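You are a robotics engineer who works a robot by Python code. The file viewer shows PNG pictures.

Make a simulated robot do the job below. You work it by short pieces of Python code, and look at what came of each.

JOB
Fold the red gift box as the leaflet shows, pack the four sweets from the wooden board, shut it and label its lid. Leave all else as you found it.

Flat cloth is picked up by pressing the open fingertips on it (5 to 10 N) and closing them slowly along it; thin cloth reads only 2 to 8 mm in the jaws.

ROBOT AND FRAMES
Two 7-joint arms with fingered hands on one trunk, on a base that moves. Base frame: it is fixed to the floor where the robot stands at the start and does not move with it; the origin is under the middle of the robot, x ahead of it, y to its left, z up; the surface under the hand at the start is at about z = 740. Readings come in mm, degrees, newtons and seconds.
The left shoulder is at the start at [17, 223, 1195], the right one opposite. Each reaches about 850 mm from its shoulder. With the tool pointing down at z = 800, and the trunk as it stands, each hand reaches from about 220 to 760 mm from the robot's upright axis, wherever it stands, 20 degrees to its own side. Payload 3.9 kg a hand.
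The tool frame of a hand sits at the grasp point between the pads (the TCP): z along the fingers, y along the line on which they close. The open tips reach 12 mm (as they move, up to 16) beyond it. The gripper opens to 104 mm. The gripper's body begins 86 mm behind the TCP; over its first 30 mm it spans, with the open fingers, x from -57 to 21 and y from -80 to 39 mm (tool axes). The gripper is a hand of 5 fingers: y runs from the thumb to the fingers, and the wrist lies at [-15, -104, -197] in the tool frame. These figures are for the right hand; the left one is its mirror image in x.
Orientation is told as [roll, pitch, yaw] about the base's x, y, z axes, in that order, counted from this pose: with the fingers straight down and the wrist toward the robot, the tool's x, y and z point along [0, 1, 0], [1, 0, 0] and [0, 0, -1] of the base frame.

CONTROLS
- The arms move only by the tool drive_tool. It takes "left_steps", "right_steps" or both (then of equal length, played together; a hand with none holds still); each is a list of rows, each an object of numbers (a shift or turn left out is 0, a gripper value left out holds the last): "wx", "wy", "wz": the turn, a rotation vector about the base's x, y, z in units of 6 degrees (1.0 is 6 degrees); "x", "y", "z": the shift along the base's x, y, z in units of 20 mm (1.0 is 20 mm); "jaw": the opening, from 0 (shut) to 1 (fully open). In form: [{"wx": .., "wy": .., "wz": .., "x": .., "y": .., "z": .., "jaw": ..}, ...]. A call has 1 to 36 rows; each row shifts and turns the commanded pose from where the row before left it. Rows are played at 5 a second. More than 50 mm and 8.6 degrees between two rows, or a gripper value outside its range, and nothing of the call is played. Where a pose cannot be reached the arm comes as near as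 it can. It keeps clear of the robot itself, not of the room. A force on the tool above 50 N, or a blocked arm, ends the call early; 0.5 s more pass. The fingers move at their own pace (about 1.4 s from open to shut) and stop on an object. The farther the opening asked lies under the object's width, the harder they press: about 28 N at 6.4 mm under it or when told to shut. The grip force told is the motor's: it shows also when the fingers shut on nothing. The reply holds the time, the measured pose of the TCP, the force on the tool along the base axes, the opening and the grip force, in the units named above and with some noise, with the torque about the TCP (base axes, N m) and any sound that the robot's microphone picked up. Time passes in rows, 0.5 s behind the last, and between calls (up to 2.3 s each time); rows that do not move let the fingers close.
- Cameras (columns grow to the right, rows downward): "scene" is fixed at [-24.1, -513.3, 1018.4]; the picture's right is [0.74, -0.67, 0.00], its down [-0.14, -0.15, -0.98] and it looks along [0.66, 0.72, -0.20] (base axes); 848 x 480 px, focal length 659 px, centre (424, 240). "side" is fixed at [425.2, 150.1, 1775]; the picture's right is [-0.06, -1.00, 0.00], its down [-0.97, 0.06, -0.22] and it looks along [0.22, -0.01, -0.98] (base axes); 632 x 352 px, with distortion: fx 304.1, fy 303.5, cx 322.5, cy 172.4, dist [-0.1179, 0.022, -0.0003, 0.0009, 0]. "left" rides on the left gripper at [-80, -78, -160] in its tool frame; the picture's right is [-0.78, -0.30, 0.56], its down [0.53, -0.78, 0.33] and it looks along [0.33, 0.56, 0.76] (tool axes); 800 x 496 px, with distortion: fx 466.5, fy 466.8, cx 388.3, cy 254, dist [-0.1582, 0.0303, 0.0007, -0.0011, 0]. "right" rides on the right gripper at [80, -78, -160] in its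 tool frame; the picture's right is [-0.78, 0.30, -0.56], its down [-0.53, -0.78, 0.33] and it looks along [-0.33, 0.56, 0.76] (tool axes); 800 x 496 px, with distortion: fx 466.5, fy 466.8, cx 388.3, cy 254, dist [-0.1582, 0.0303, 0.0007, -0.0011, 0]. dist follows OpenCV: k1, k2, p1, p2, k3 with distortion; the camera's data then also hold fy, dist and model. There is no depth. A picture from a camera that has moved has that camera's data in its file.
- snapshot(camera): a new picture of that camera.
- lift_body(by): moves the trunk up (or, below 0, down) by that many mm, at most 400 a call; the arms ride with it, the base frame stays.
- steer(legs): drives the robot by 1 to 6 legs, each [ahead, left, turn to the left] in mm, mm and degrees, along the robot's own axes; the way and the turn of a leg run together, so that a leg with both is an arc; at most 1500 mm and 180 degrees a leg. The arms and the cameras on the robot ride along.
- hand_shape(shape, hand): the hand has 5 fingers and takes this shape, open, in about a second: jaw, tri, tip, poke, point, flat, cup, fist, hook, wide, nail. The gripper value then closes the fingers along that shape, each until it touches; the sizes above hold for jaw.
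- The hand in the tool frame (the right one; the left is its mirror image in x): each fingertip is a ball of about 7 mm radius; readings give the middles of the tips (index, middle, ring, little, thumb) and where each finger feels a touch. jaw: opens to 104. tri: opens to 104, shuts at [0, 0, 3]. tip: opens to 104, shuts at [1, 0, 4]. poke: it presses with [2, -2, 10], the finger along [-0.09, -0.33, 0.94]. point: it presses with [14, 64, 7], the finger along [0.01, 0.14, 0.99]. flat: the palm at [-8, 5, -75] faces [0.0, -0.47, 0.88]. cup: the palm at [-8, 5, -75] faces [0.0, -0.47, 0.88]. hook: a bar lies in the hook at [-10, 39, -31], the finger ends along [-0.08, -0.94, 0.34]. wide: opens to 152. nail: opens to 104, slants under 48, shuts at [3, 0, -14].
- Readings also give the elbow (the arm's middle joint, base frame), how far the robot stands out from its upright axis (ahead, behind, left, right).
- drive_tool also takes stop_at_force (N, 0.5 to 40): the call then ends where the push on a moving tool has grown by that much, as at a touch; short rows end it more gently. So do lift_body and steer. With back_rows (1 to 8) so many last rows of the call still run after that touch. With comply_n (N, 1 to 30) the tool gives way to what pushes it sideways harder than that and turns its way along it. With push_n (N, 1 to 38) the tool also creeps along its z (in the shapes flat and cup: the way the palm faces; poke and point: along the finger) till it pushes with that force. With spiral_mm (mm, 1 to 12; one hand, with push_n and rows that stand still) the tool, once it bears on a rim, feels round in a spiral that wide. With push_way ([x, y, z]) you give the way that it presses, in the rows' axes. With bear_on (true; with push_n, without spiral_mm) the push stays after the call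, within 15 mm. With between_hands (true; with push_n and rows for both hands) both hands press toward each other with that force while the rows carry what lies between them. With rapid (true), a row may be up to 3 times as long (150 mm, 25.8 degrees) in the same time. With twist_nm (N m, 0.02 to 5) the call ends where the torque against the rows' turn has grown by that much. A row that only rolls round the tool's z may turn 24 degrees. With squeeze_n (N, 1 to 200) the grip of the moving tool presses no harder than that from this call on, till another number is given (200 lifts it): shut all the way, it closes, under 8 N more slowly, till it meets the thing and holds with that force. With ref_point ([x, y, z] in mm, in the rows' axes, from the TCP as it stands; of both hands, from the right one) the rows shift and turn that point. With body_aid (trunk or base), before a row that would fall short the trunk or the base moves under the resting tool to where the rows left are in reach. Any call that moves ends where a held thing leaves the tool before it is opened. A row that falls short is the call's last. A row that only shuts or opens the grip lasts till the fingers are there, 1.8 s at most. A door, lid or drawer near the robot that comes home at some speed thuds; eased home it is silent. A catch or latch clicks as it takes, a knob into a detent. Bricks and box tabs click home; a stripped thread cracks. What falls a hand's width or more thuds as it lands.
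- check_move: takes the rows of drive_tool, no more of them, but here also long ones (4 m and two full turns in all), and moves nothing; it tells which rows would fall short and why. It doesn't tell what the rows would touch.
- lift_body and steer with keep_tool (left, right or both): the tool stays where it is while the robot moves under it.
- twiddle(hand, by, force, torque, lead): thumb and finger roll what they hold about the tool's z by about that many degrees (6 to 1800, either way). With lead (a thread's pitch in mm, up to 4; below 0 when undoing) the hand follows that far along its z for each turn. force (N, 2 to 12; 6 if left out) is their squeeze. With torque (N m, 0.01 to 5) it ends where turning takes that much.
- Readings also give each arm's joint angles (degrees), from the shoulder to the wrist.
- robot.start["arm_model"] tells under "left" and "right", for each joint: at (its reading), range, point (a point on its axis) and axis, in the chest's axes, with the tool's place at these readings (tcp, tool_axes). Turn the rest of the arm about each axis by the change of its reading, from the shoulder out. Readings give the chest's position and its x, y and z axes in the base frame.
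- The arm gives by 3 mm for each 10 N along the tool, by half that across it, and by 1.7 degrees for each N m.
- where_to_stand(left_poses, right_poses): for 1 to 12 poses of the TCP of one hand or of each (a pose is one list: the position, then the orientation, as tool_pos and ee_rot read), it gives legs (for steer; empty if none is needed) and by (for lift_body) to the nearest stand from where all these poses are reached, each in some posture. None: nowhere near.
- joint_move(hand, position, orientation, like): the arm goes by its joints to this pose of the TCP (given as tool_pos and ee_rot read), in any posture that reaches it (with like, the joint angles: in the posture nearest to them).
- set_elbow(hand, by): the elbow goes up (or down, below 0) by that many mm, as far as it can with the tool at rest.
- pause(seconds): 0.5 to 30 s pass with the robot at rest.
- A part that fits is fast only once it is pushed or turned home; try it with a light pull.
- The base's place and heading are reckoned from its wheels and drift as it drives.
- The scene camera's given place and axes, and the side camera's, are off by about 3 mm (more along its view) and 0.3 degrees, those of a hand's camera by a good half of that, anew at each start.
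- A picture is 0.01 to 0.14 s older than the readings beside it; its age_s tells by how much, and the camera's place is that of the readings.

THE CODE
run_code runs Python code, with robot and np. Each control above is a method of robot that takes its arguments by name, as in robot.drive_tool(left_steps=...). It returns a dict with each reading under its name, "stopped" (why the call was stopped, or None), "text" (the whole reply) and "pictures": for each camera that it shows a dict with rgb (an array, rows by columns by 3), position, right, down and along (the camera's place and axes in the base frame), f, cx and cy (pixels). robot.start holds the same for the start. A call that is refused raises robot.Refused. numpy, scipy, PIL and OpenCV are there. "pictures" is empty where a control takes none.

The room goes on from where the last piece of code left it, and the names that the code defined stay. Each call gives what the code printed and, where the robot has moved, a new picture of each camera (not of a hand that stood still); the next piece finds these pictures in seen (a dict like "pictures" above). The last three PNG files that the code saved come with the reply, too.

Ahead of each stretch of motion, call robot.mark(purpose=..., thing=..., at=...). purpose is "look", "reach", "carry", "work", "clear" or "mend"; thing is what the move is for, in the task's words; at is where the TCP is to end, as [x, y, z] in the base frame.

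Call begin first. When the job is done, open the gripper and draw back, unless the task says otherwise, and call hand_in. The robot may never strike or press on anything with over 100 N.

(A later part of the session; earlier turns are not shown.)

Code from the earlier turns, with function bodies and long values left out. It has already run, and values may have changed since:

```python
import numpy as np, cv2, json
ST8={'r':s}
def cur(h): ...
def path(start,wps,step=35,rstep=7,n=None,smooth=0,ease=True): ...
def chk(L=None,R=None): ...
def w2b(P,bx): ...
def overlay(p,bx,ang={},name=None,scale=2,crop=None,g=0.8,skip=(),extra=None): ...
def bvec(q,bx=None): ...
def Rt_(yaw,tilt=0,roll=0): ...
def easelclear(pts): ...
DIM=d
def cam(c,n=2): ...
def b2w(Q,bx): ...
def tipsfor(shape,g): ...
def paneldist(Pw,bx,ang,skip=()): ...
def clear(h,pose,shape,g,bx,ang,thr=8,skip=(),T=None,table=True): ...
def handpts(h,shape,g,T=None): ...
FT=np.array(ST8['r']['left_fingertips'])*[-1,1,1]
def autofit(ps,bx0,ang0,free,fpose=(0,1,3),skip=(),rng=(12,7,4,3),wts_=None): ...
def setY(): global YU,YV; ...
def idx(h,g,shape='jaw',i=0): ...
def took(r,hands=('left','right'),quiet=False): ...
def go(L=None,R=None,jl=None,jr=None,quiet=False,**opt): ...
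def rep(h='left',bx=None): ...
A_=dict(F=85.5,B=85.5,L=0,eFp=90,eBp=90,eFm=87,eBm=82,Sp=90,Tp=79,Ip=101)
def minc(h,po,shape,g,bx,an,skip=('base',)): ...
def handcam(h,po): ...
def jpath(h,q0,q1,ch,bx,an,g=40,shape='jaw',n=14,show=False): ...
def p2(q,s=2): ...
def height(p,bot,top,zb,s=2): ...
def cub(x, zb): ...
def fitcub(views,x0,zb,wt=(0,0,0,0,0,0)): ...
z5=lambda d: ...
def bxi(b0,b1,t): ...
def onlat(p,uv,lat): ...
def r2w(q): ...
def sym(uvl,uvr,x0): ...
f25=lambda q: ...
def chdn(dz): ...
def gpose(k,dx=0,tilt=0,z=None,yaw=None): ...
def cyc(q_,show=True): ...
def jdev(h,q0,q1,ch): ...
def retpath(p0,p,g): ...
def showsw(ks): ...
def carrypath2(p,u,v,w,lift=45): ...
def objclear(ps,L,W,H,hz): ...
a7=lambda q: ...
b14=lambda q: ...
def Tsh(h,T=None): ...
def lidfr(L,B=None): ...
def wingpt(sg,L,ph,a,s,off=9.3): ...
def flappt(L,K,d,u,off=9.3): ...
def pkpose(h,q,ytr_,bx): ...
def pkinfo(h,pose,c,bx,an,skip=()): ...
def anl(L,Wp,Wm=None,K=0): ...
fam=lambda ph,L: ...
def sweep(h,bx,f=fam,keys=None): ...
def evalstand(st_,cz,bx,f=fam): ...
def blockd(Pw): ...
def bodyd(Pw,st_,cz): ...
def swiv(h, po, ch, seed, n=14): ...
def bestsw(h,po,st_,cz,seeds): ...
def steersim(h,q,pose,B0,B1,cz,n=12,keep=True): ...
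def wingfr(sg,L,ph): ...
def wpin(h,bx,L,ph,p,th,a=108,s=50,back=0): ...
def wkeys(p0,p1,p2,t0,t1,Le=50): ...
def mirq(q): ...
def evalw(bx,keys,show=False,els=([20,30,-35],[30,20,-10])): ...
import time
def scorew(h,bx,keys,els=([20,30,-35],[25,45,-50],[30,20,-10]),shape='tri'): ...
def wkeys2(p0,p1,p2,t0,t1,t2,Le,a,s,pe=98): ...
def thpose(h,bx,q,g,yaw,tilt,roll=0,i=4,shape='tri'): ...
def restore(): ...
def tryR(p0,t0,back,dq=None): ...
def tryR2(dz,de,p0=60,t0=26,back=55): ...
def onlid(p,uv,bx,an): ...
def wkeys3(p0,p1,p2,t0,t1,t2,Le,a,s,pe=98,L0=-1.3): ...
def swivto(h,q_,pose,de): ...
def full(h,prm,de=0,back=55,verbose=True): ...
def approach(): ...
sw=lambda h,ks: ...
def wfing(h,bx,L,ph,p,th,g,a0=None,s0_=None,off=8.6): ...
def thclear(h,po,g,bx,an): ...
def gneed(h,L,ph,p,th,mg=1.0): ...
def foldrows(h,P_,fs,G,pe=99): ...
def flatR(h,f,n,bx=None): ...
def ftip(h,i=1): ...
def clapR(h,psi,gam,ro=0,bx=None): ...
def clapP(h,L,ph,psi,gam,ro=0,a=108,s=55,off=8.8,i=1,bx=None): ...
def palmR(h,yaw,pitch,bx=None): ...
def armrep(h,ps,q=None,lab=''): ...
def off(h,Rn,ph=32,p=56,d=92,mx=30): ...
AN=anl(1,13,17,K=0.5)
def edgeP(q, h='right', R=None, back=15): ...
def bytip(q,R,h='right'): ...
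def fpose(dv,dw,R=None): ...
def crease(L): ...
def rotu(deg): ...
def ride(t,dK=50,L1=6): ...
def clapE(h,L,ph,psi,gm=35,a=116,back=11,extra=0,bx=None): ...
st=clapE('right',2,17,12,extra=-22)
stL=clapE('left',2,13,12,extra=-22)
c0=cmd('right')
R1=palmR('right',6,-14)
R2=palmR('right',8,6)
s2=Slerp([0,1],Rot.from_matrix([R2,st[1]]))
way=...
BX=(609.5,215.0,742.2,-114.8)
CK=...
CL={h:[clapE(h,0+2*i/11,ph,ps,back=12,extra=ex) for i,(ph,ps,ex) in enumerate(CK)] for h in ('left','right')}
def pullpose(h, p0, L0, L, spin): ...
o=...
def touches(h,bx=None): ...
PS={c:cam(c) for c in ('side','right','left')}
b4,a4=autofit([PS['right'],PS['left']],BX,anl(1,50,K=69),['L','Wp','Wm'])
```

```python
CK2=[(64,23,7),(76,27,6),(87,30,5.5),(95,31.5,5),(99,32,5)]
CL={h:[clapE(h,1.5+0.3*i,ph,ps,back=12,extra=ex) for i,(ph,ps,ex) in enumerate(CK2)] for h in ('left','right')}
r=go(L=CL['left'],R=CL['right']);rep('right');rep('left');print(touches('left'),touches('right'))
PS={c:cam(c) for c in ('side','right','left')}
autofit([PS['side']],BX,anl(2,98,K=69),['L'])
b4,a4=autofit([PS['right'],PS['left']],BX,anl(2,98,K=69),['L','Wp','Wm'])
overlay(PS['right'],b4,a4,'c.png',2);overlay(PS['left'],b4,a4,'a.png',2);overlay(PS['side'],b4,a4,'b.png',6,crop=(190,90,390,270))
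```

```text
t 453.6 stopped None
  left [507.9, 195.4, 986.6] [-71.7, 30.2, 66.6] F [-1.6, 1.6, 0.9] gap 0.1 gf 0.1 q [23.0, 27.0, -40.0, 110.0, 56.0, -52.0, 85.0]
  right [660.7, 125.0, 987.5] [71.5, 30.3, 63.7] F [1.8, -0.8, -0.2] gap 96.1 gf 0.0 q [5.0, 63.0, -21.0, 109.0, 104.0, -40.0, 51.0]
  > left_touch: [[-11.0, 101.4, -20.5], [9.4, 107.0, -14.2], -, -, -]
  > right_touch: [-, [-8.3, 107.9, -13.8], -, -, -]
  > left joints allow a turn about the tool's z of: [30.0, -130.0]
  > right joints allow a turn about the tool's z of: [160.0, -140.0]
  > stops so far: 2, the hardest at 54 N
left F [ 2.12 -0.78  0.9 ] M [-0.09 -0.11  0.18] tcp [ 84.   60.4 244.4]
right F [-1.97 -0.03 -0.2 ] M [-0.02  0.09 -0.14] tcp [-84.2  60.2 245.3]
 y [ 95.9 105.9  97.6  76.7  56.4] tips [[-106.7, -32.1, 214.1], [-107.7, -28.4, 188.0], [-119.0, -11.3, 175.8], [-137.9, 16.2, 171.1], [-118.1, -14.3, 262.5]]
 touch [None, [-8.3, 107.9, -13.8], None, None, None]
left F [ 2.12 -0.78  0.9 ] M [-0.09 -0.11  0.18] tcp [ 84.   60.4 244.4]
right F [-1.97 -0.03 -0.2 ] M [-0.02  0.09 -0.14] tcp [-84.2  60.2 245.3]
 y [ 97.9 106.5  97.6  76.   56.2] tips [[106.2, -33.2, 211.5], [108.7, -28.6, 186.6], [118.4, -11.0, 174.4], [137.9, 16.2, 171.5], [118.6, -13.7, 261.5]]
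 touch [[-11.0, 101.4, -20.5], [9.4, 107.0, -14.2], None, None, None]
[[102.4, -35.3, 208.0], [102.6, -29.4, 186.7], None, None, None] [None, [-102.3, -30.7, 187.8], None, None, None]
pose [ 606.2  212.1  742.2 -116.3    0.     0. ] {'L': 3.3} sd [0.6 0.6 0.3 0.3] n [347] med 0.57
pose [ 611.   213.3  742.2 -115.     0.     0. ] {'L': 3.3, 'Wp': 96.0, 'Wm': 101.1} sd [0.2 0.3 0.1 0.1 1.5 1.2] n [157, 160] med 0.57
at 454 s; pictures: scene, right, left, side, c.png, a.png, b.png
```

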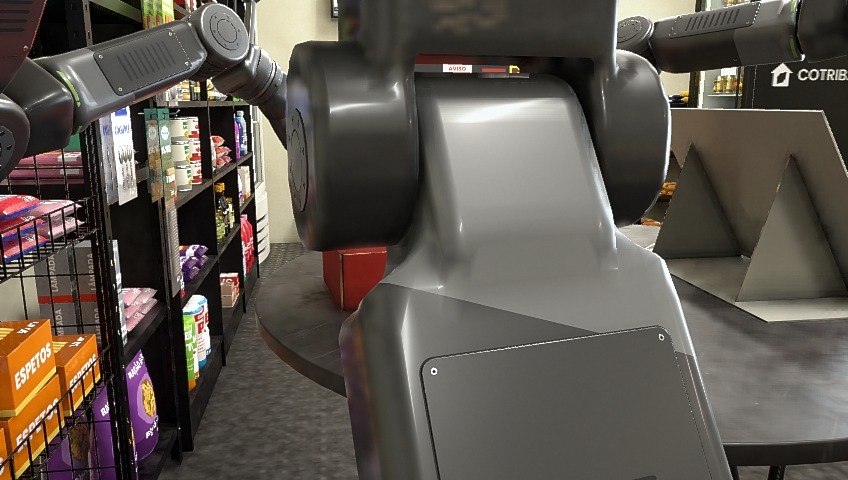

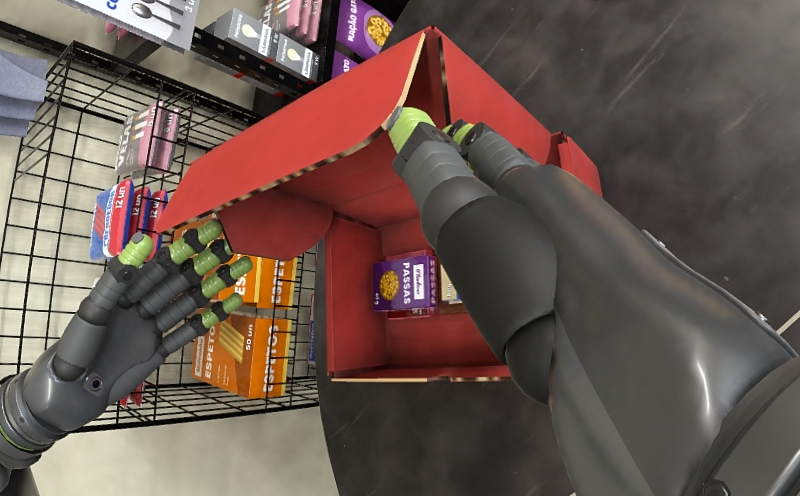

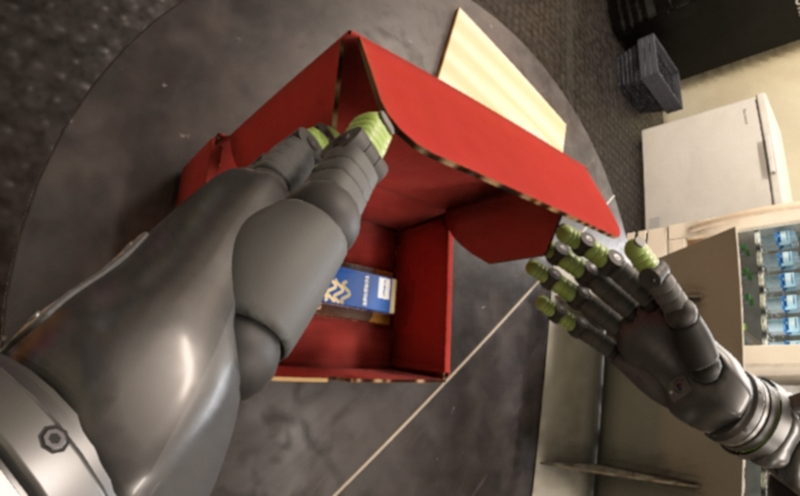

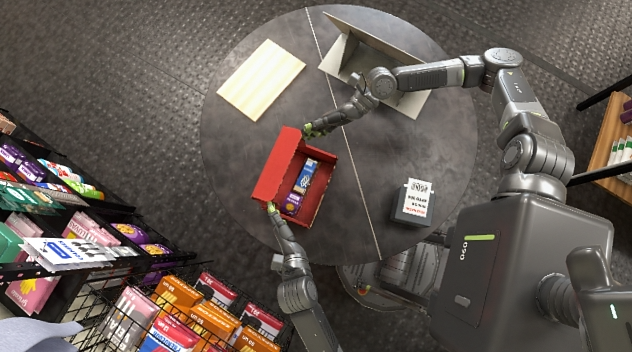

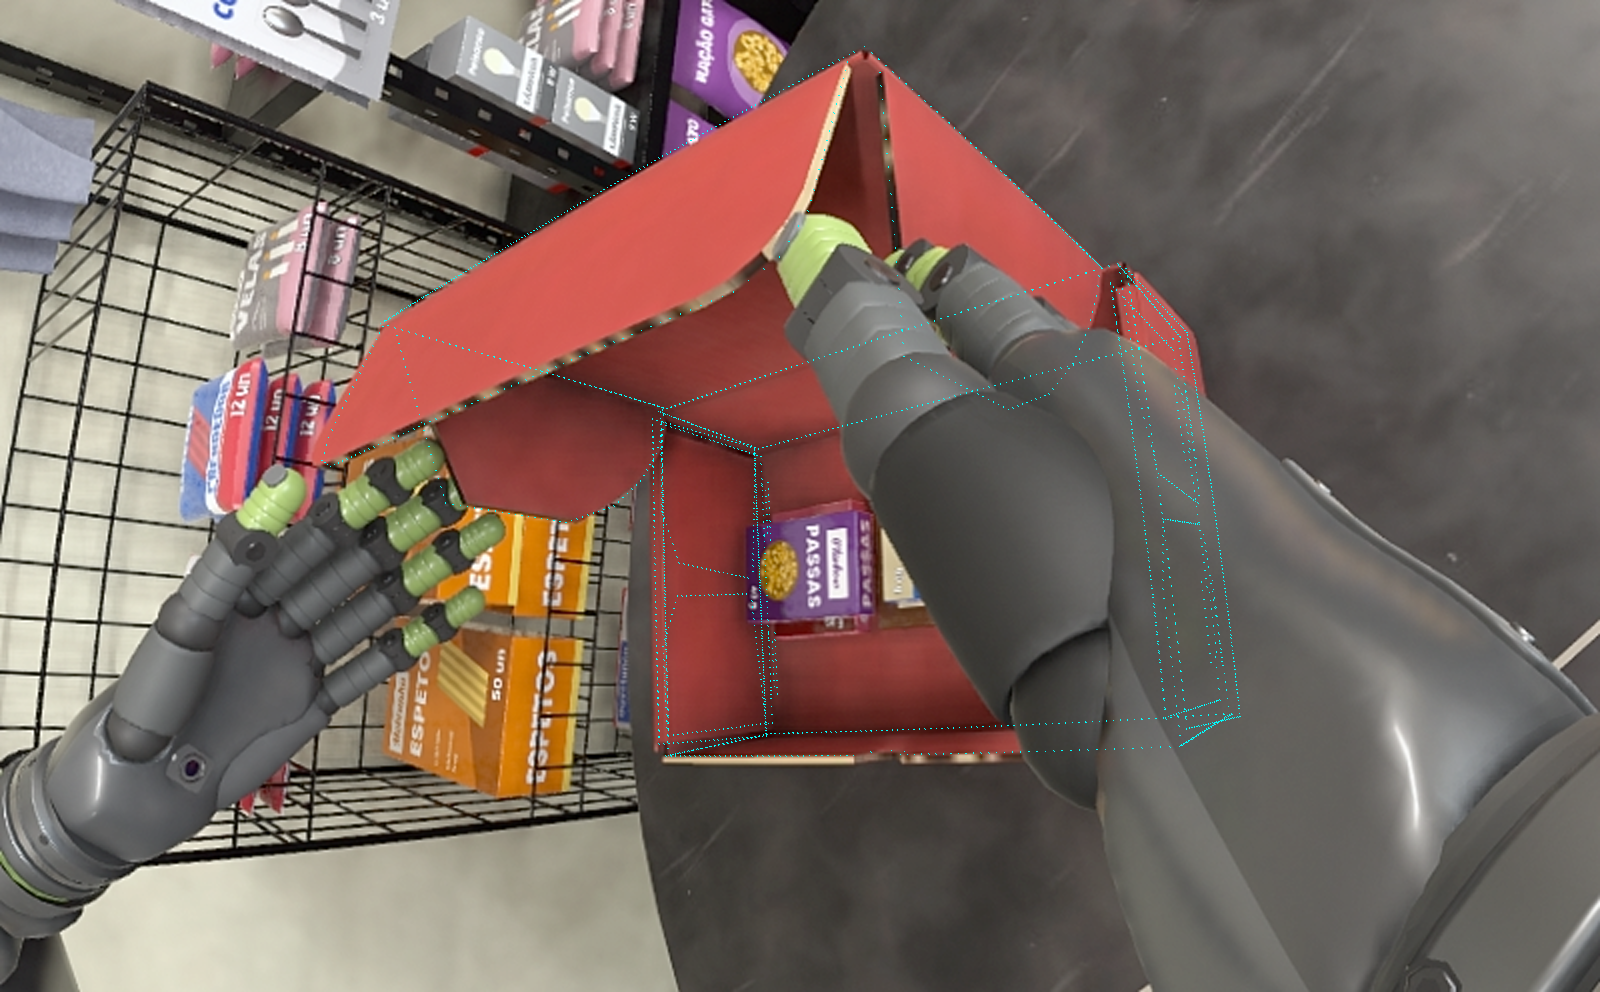

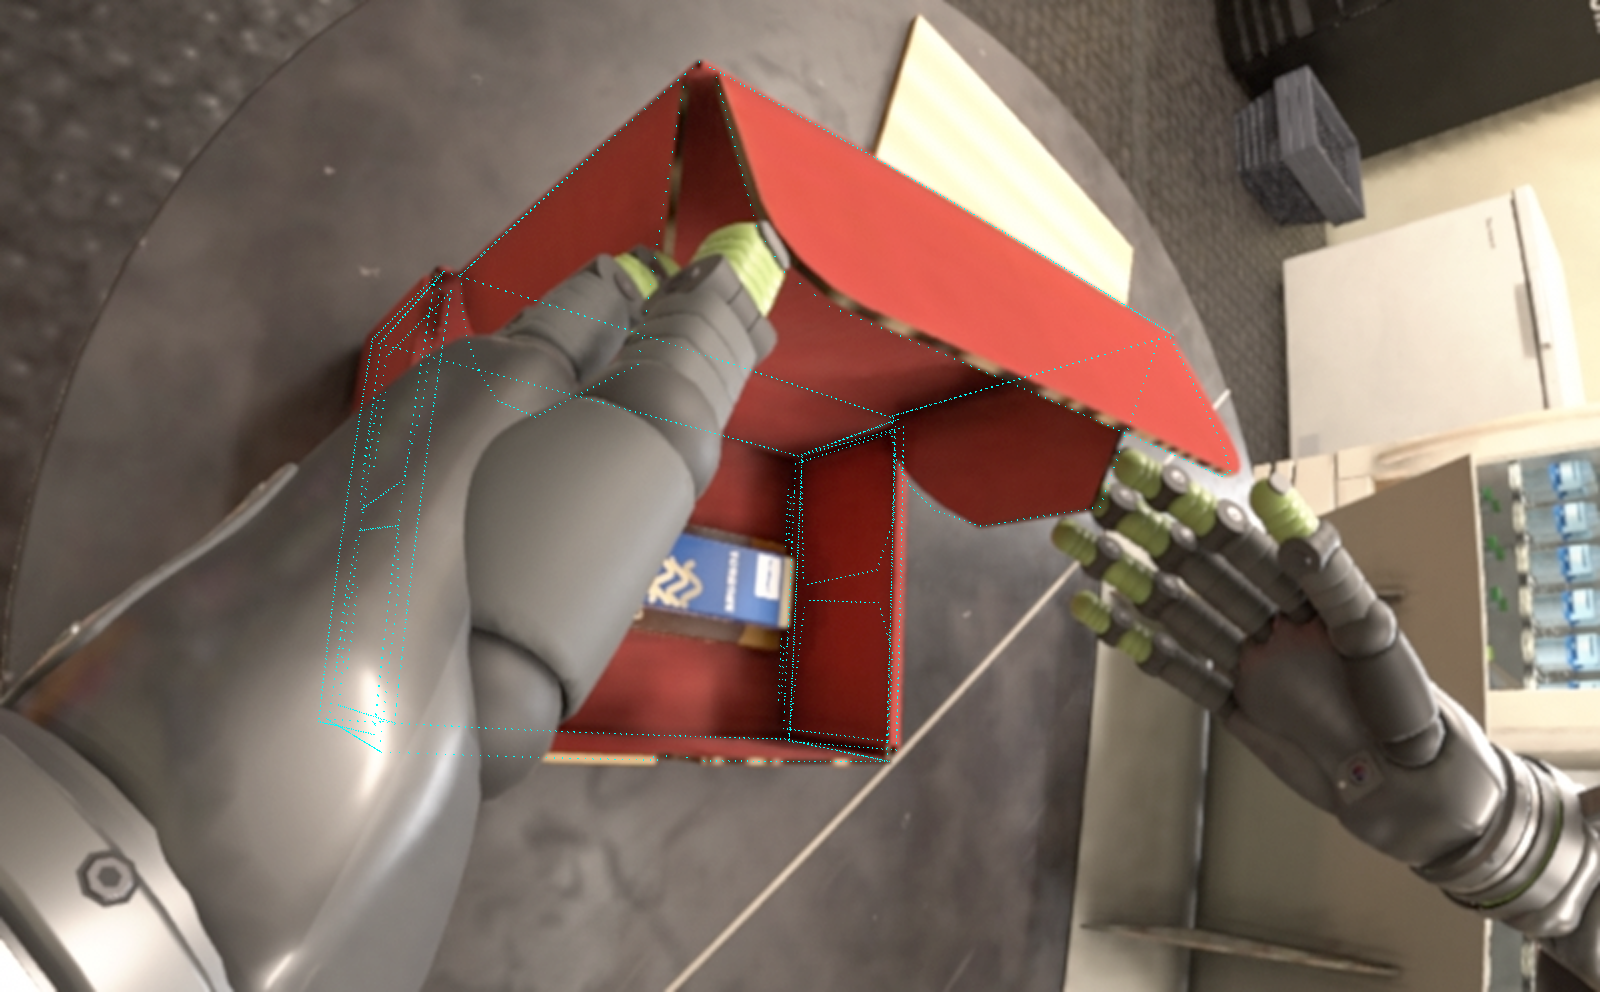

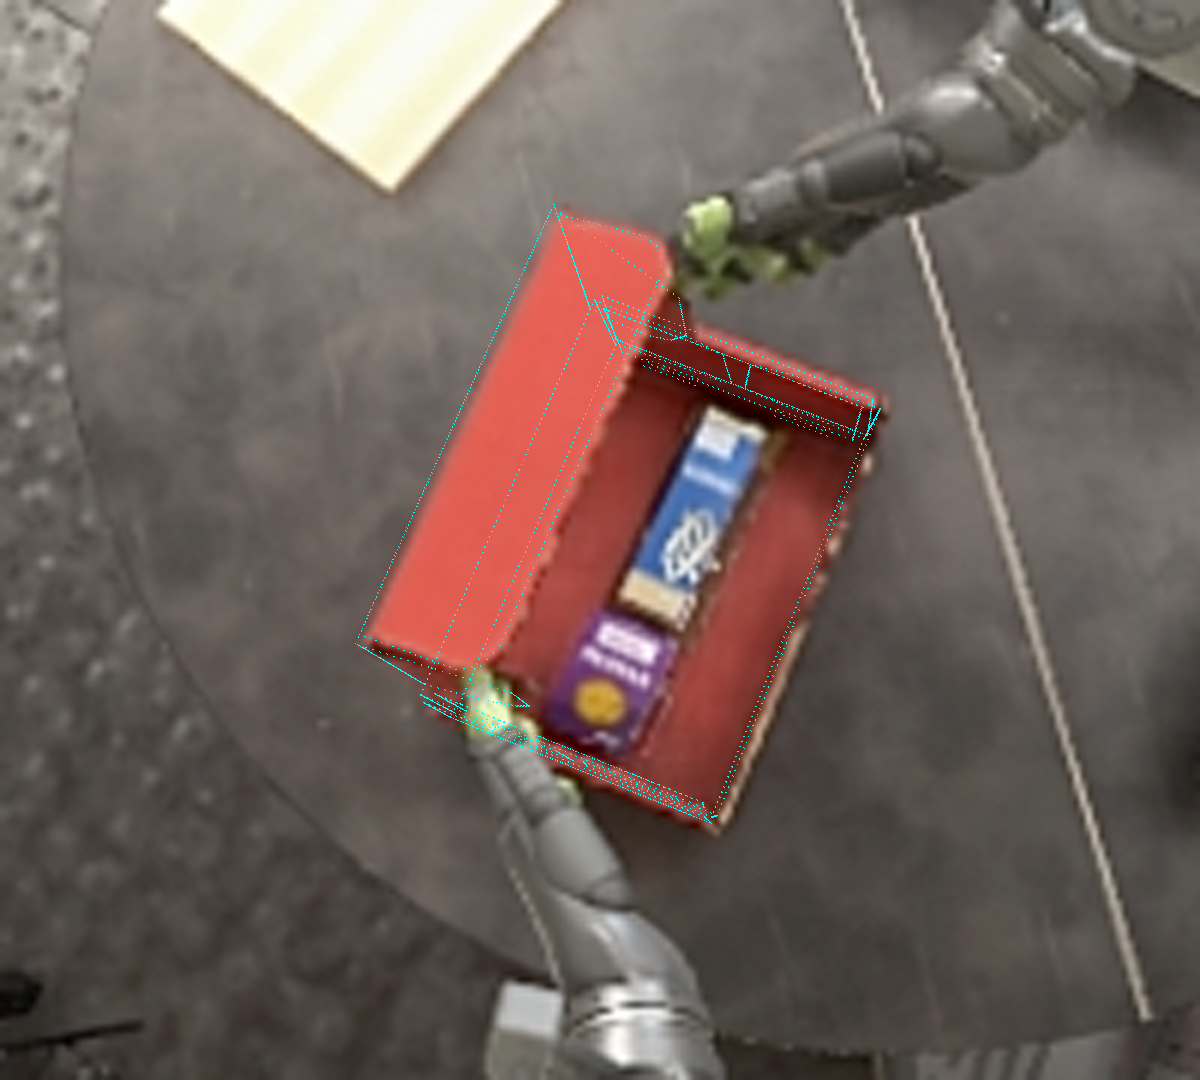

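```python
BX=(610.2,213.8,742.2,-114.9);setY();U=bvec([1,0,0]);V=bvec([0,1,0])
P0h={h:CL[h][-1] for h in ('left','right')}
def pullp(h,L,dr=0,din=0):
    p=pullpose(h,P0h[h],3.3,L,0);H,e,n=lidfr(L);sg=1 if h=='left' else -1
    return (p[0]+bvec(-dr*n+np.array([-sg*din,0,0]),BX),p[1])
seq=[(5,0.5),(9,1.5),(14,2),(19,2),(24,2),(28,2),(30,2)]
robot.mark(purpose='work',thing="shut the lid, wings going inside the side walls",at=pullp('right',52)[0].round().tolist())
r=go(L=[pullp('left',L,d,0.5) for L,d in seq],R=[pullp('right',L,d,0) for L,d in seq]);rep('right');rep('left');print(touches('left'),touches('right'))
PS={c:cam(c) for c in ('side','right','left')}
autofit([PS['side']],BX,anl(28,98,K=69),['L'])
b4,a4=autofit([PS['right'],PS['left']],BX,anl(28,98,K=69),['L','Wp','Wm'])
overlay(PS['right'],b4,a4,'c.png',2);overlay(PS['left'],b4,a4,'a.png',2)
```

```text
t 456.1 stopped None
  left [490.8, 157.9, 952.2] [-71.7, 30.7, 65.8] F [0.0, 0.6, 0.5] gap 0.1 gf 0.1 q [16.0, 29.0, -42.0, 113.0, 53.0, -48.0, 84.0]
  right [639.9, 84.8, 952.1] [72.2, 30.5, 64.8] F [-0.5, 0.5, -0.9] gap 96.1 gf 0.0 q [-6.0, 65.0, -19.0, 111.0, 108.0, -34.0, 43.0]
  > left joints allow a turn about the tool's z of: [30.0, -160.0]
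  > right joints allow a turn about the tool's z of: [170.0, -180.0]
  > stops so far: 2, the hardest at 54 N
left F [ 0.25 -0.54  0.5 ] M [ 0.01 -0.02 -0.02] tcp [ 84.8 101.  210. ]
right F [ 0.66 -0.24 -0.9 ] M [-0.01 -0.    0.  ] tcp [-81.3 104.5 209.9]
 y [ 95.5 105.9  97.6  76.7  56.4] tips [[-100.8, 12.7, 177.8], [-102.8, 15.8, 152.1], [-114.2, 32.7, 139.8], [-133.5, 59.9, 134.9], [-114.2, 29.5, 226.5]]
 touch None
left F [ 0.25 -0.54  0.5 ] M [ 0.01 -0.02 -0.02] tcp [ 84.8 101.  210. ]
right F [ 0.66 -0.24 -0.9 ] M [-0.01 -0.    0.  ] tcp [-81.3 104.5 209.9]
 y [ 94.2 106.5  97.6  76.   56.2] tips [[101.9, 11.3, 176.9], [108.3, 12.2, 151.4], [118.3, 29.8, 139.4], [138.1, 56.7, 136.7], [118.5, 26.3, 226.4]]
 touch None
[] []
pose [ 603.2  213.   742.2 -115.6    0.     0. ] {'L': 44.2} sd [0.5 0.5 0.3 2.1] n [252] med 0.49
pose [ 609.6  214.8  742.2 -115.2    0.     0. ] {'L': 30.3, 'Wp': 98.0, 'Wm': 98.0} sd [ 0.4  0.2  0.1  0.4 33.3 33.3] n [99, 102] med 0.61
at 456 s; pictures: scene, right, left, side, c.png, a.png
```

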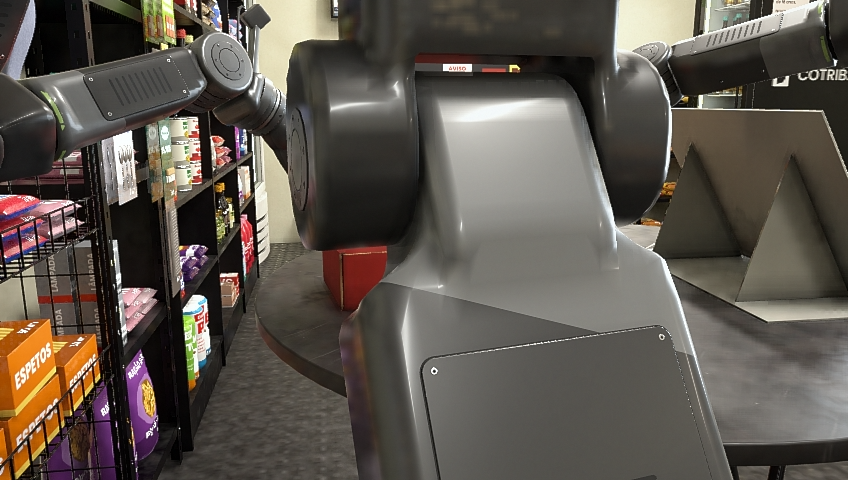

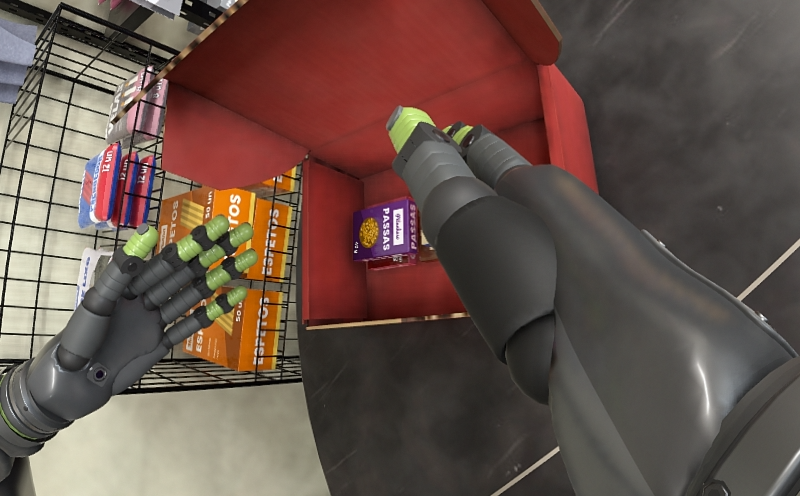

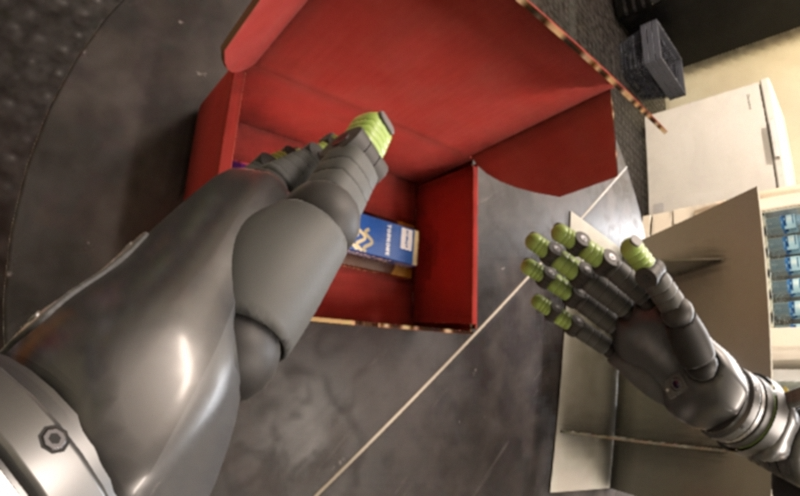

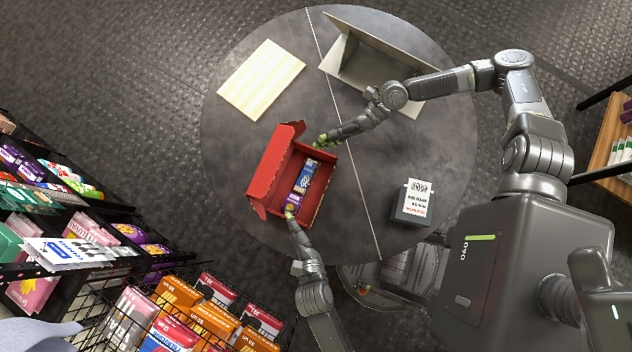

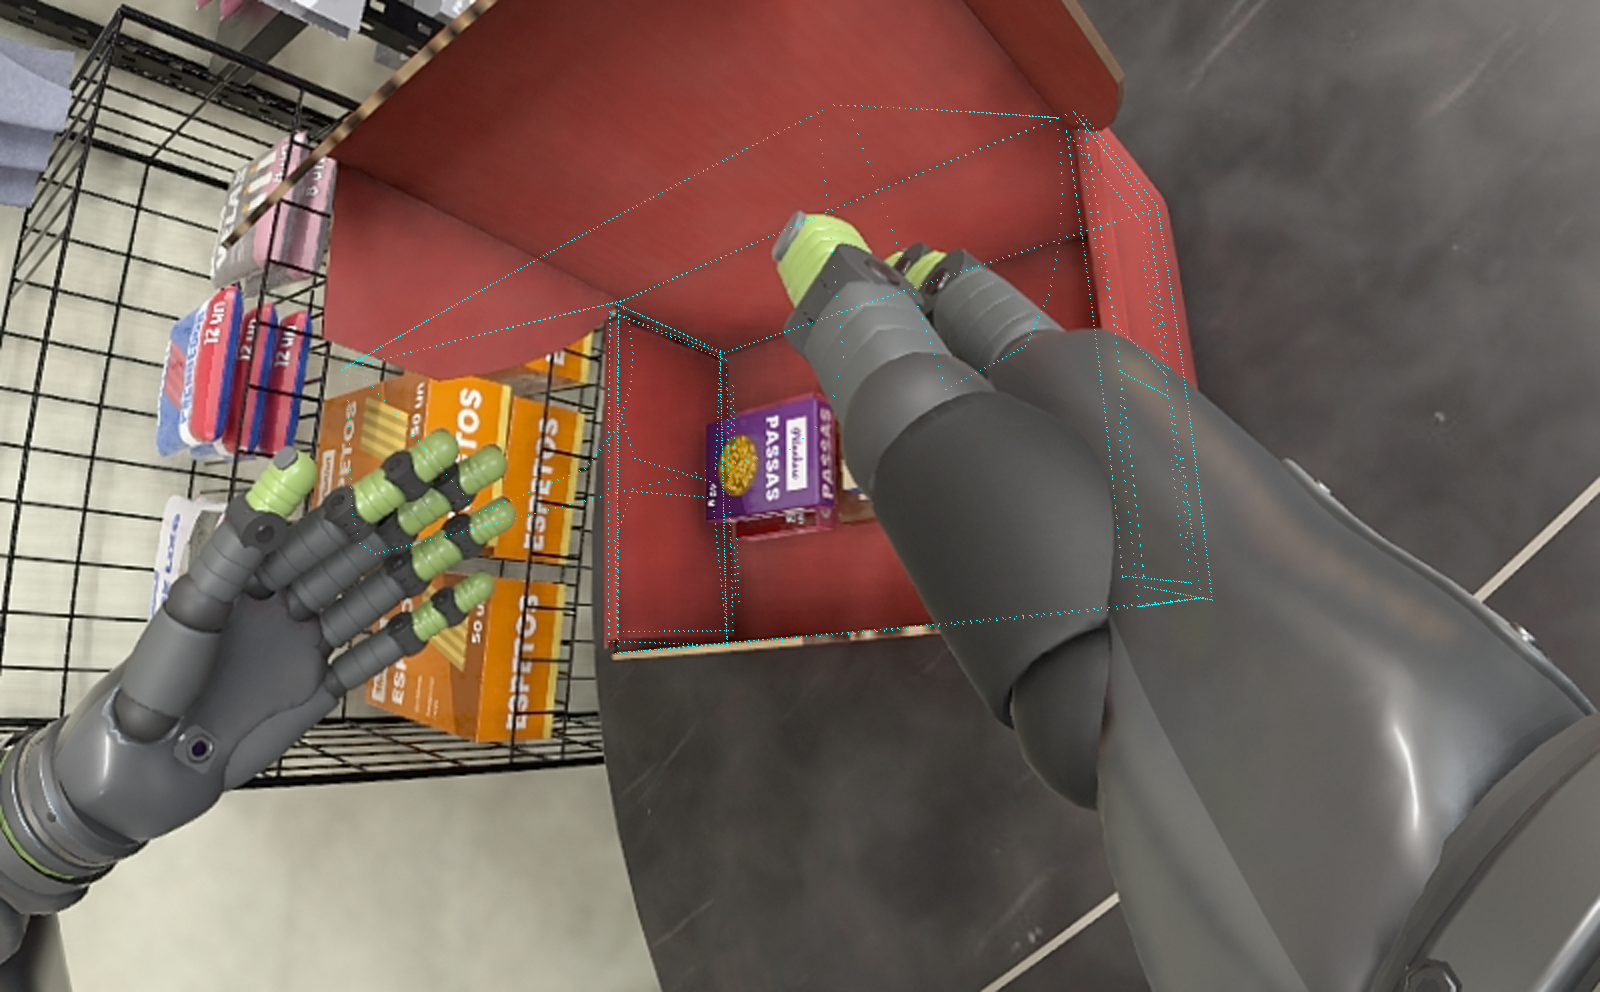

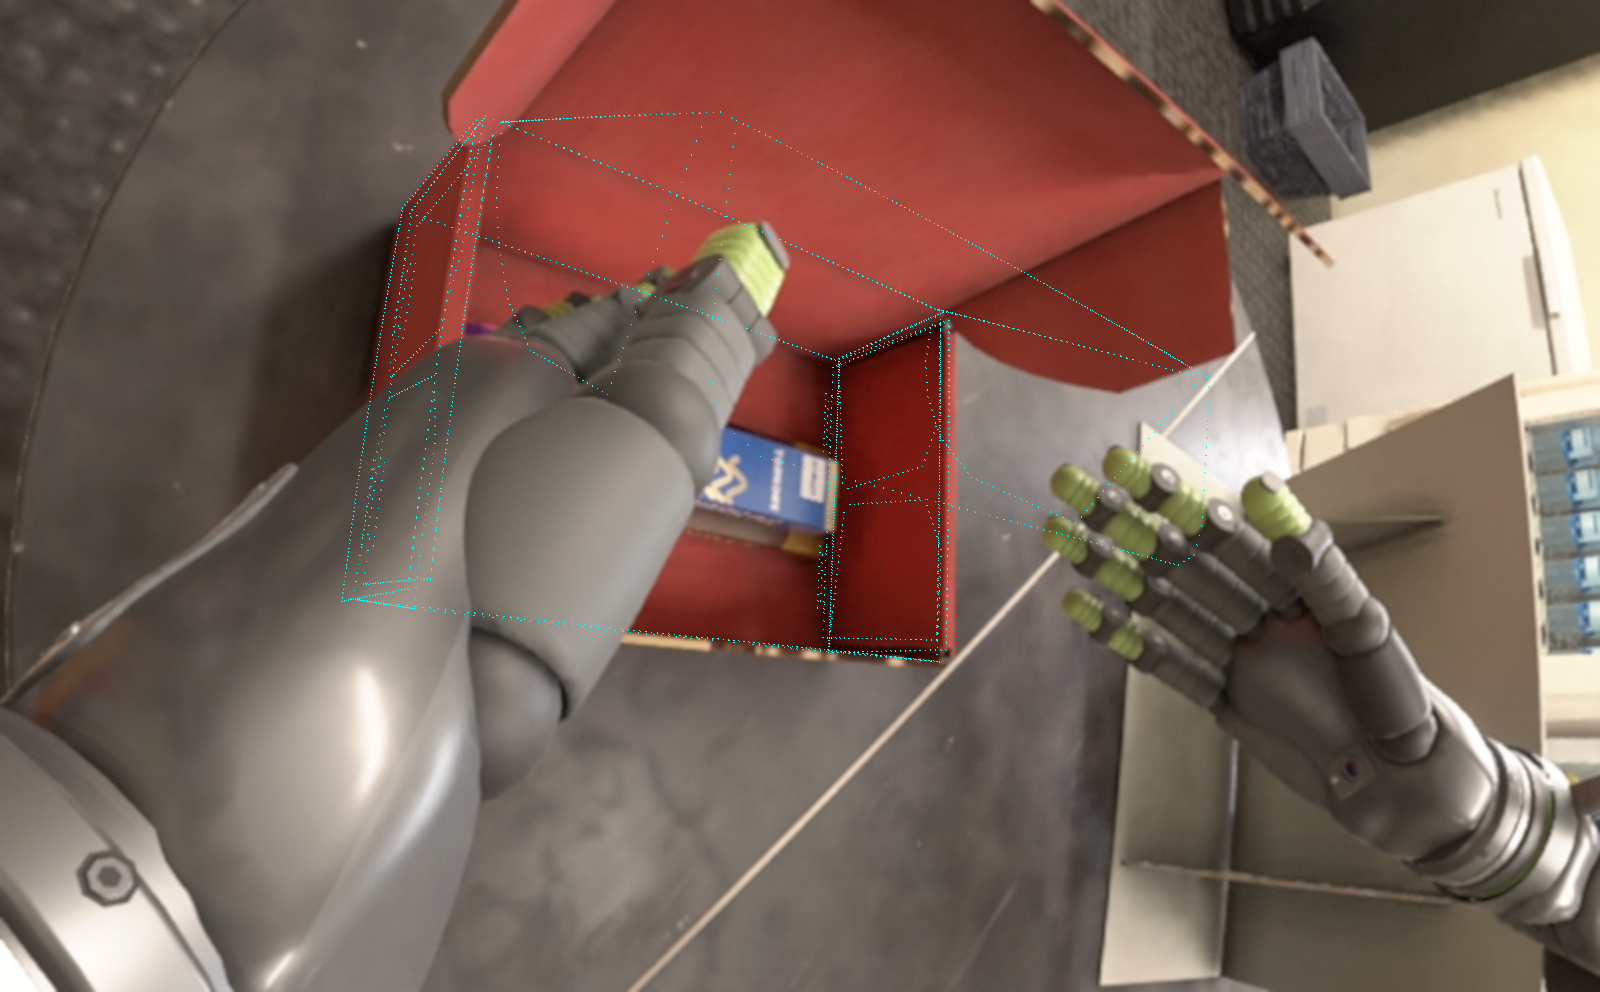

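```python
b4,a4=autofit([PS['right'],PS['left']],BX,anl(3,56,K=69),['L','Wp','Wm','K']);autofit([PS['side']],BX,a4,['L'])
overlay(PS['right'],b4,a4,'c.png',2);overlay(PS['left'],b4,a4,'a.png',2)
def gR(h,ytr_,bx=None):
    bx=bx or BX;s=-1 if h=='right' else 1;return Rt_(bx[3]+180-s*ytr_[0],ytr_[1],-s*ytr_[2])
def gpose(h,L,ph,at,st_,ytr_,g,off=9.0,bx=None):
    bx=bx or BX;sg=1 if h=='left' else -1;O,e,t,m=wingfr(sg,L,ph);R=gR(h,ytr_,bx)
    return (b2w(O+at*e+st_*t+off*m,bx)-R@idx(h,g,'tri',4),R)
def ginfo(h,po,g,L,ph,kk=69):
    P,Rr,N=handpts(h,'tri',g);Pw=po[0]+P@po[1].T;d=paneldist(Pw,BX,anl(L,ph,K=kk),('base','eFp','eFm','eBp','eBm'));T=tipsfor('tri',g)*([1,1,1] if h=='right' else [-1,1,1])
    dt=np.min([np.linalg.norm(P-T[i],axis=1) for i in (0,1)],0);dist=np.isin(N,['f0','f1'])&(dt<16);tht=(N=='th')&(np.linalg.norm(P-T[4],axis=1)<9)
    dl=np.minimum(d['L'],d['K'])-Rr-1.5;i=np.where(dist)[0][dl[dist].argmin()];allp=np.min(list(d.values()),0)-Rr-1.5;oth=~dist&~tht
    nearf=np.isin(N,['f0','f1'])&(dt<28);oth&=~nearf
    q=w2b(Pw[i],BX);H,e,n=lidfr(L);a_=min((q-H)@e,DIM['dl']);cp=H+a_*e;nv=(cp-q)[1:];ang=np.degrees(np.arctan2(nv[0],-nv[1]))
    j=np.where(oth)[0][allp[oth].argmin()]
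    return dl[i],dt[i],q[0],ang,allp[j],N[j],(q-H)@e,allp[nearf&~dist].min()
rng=np.random.default_rng(1);C=[];t0_=time.time()
while time.time()-t0_<40:
    yt=(rng.uniform(-50,25),rng.uniform(15,65),rng.uniform(0,55));at,s_=rng.uniform(70,112),rng.uniform(24,42)
    lo,hi=30,104;f=lambda g:ginfo('right',gpose('right',2,98,at,s_,yt,g),g,2,98)
    R=gR('right',yt);yv=np.array([R[:,1]@U,R[:,1]@V,R[2,1]])
    if yv[0]<0.12 or yv[1]>-0.2: continue
    g=(0-s_-9)/yv[1]-14.6
    if not 40<g<95: continue
    best=None
    for g in np.arange(min(g+24,100),g-14,-2.):
        x=f(g)
        if x[0]<0.7: best=(g,x);break
    if best and abs(best[1][2])<100 and best[1][4]>3: C.append((best[1][4],np.round(yt).tolist(),round(at),round(s_),round(best[0]),[round(float(v),1) if not isinstance(v,str) else str(v) for v in best[1]]))
print(len(C));C.sort(key=lambda c:-min(c[0],14)+abs(c[5][3]-42)/4+abs(c[5][1]-6)/3)
for c in C[:14]: print(c[1:])
```

```text
pose [ 607.3  215.9  742.2 -115.2    0.     0. ] {'L': -1.2, 'Wp': 56.5, 'Wm': 50.0, 'K': -474.1} sd [0.2 0.2 0.1 0.2 0.6 0.5 0.4] n [169, 180] med 0.52
pose [ 604.7  212.5  742.2 -115.4    0.     0. ] {'L': -1.7} sd [0.5 0.5 0.3 0.7] n [280] med 0.5
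155
([19.0, 53.0, 52.0], 97, 28, 59, [-1.2, 0.0, -99.0, 39.4, 10.6, 'th', 160.3, 11.4])
([23.0, 55.0, 49.0], 97, 25, 59, [0.1, 0.0, -97.8, 37.0, 10.6, 'th', 161.5, 12.8])
([16.0, 52.0, 37.0], 89, 38, 72, [0.3, 0.0, -95.2, 41.7, 8.7, 'th', 161.2, 11.1])
([22.0, 48.0, 26.0], 94, 39, 70, [-0.7, 0.0, -87.9, 42.4, 7.7, 'th', 160.4, 12.0])
([24.0, 41.0, 52.0], 111, 36, 55, [-0.6, 0.0, -90.7, 28.9, 10.6, 'th', 161.6, 13.4])
([16.0, 44.0, 38.0], 108, 38, 57, [-0.4, 0.0, -95.4, 35.7, 8.8, 'th', 161.2, 11.1])
([22.0, 51.0, 46.0], 100, 30, 59, [-0.3, 0.0, -95.1, 28.5, 10.2, 'th', 161.9, 13.3])
([16.0, 49.0, 29.0], 100, 36, 61, [-0.9, 0.0, -95.3, 37.7, 7.6, 'th', 160.6, 12.6])
([22.0, 48.0, 19.0], 89, 36, 68, [-0.6, 7.0, -91.6, 50.0, 6.7, 'th', 159.8, 7.1])
([21.0, 39.0, 38.0], 109, 39, 58, [-0.7, 0.0, -90.0, 52.2, 8.9, 'th', 159.4, 14.3])
([17.0, 45.0, 25.0], 102, 41, 64, [0.1, 0.0, -92.2, 37.6, 7.0, 'th', 161.4, 13.6])
([25.0, 51.0, 46.0], 84, 41, 79, [-0.6, 0.0, -87.1, 25.3, 9.9, 'th', 161.8, 10.3])
([24.0, 53.0, 53.0], 78, 41, 84, [-0.5, 0.0, -88.4, 24.2, 10.1, 'th', 161.9, 8.6])
([18.0, 52.0, 39.0], 78, 42, 83, [-0.7, 0.0, -91.5, 54.1, 8.7, 'th', 159.2, 7.5])
at 456 s; pictures: c.png, a.png
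```

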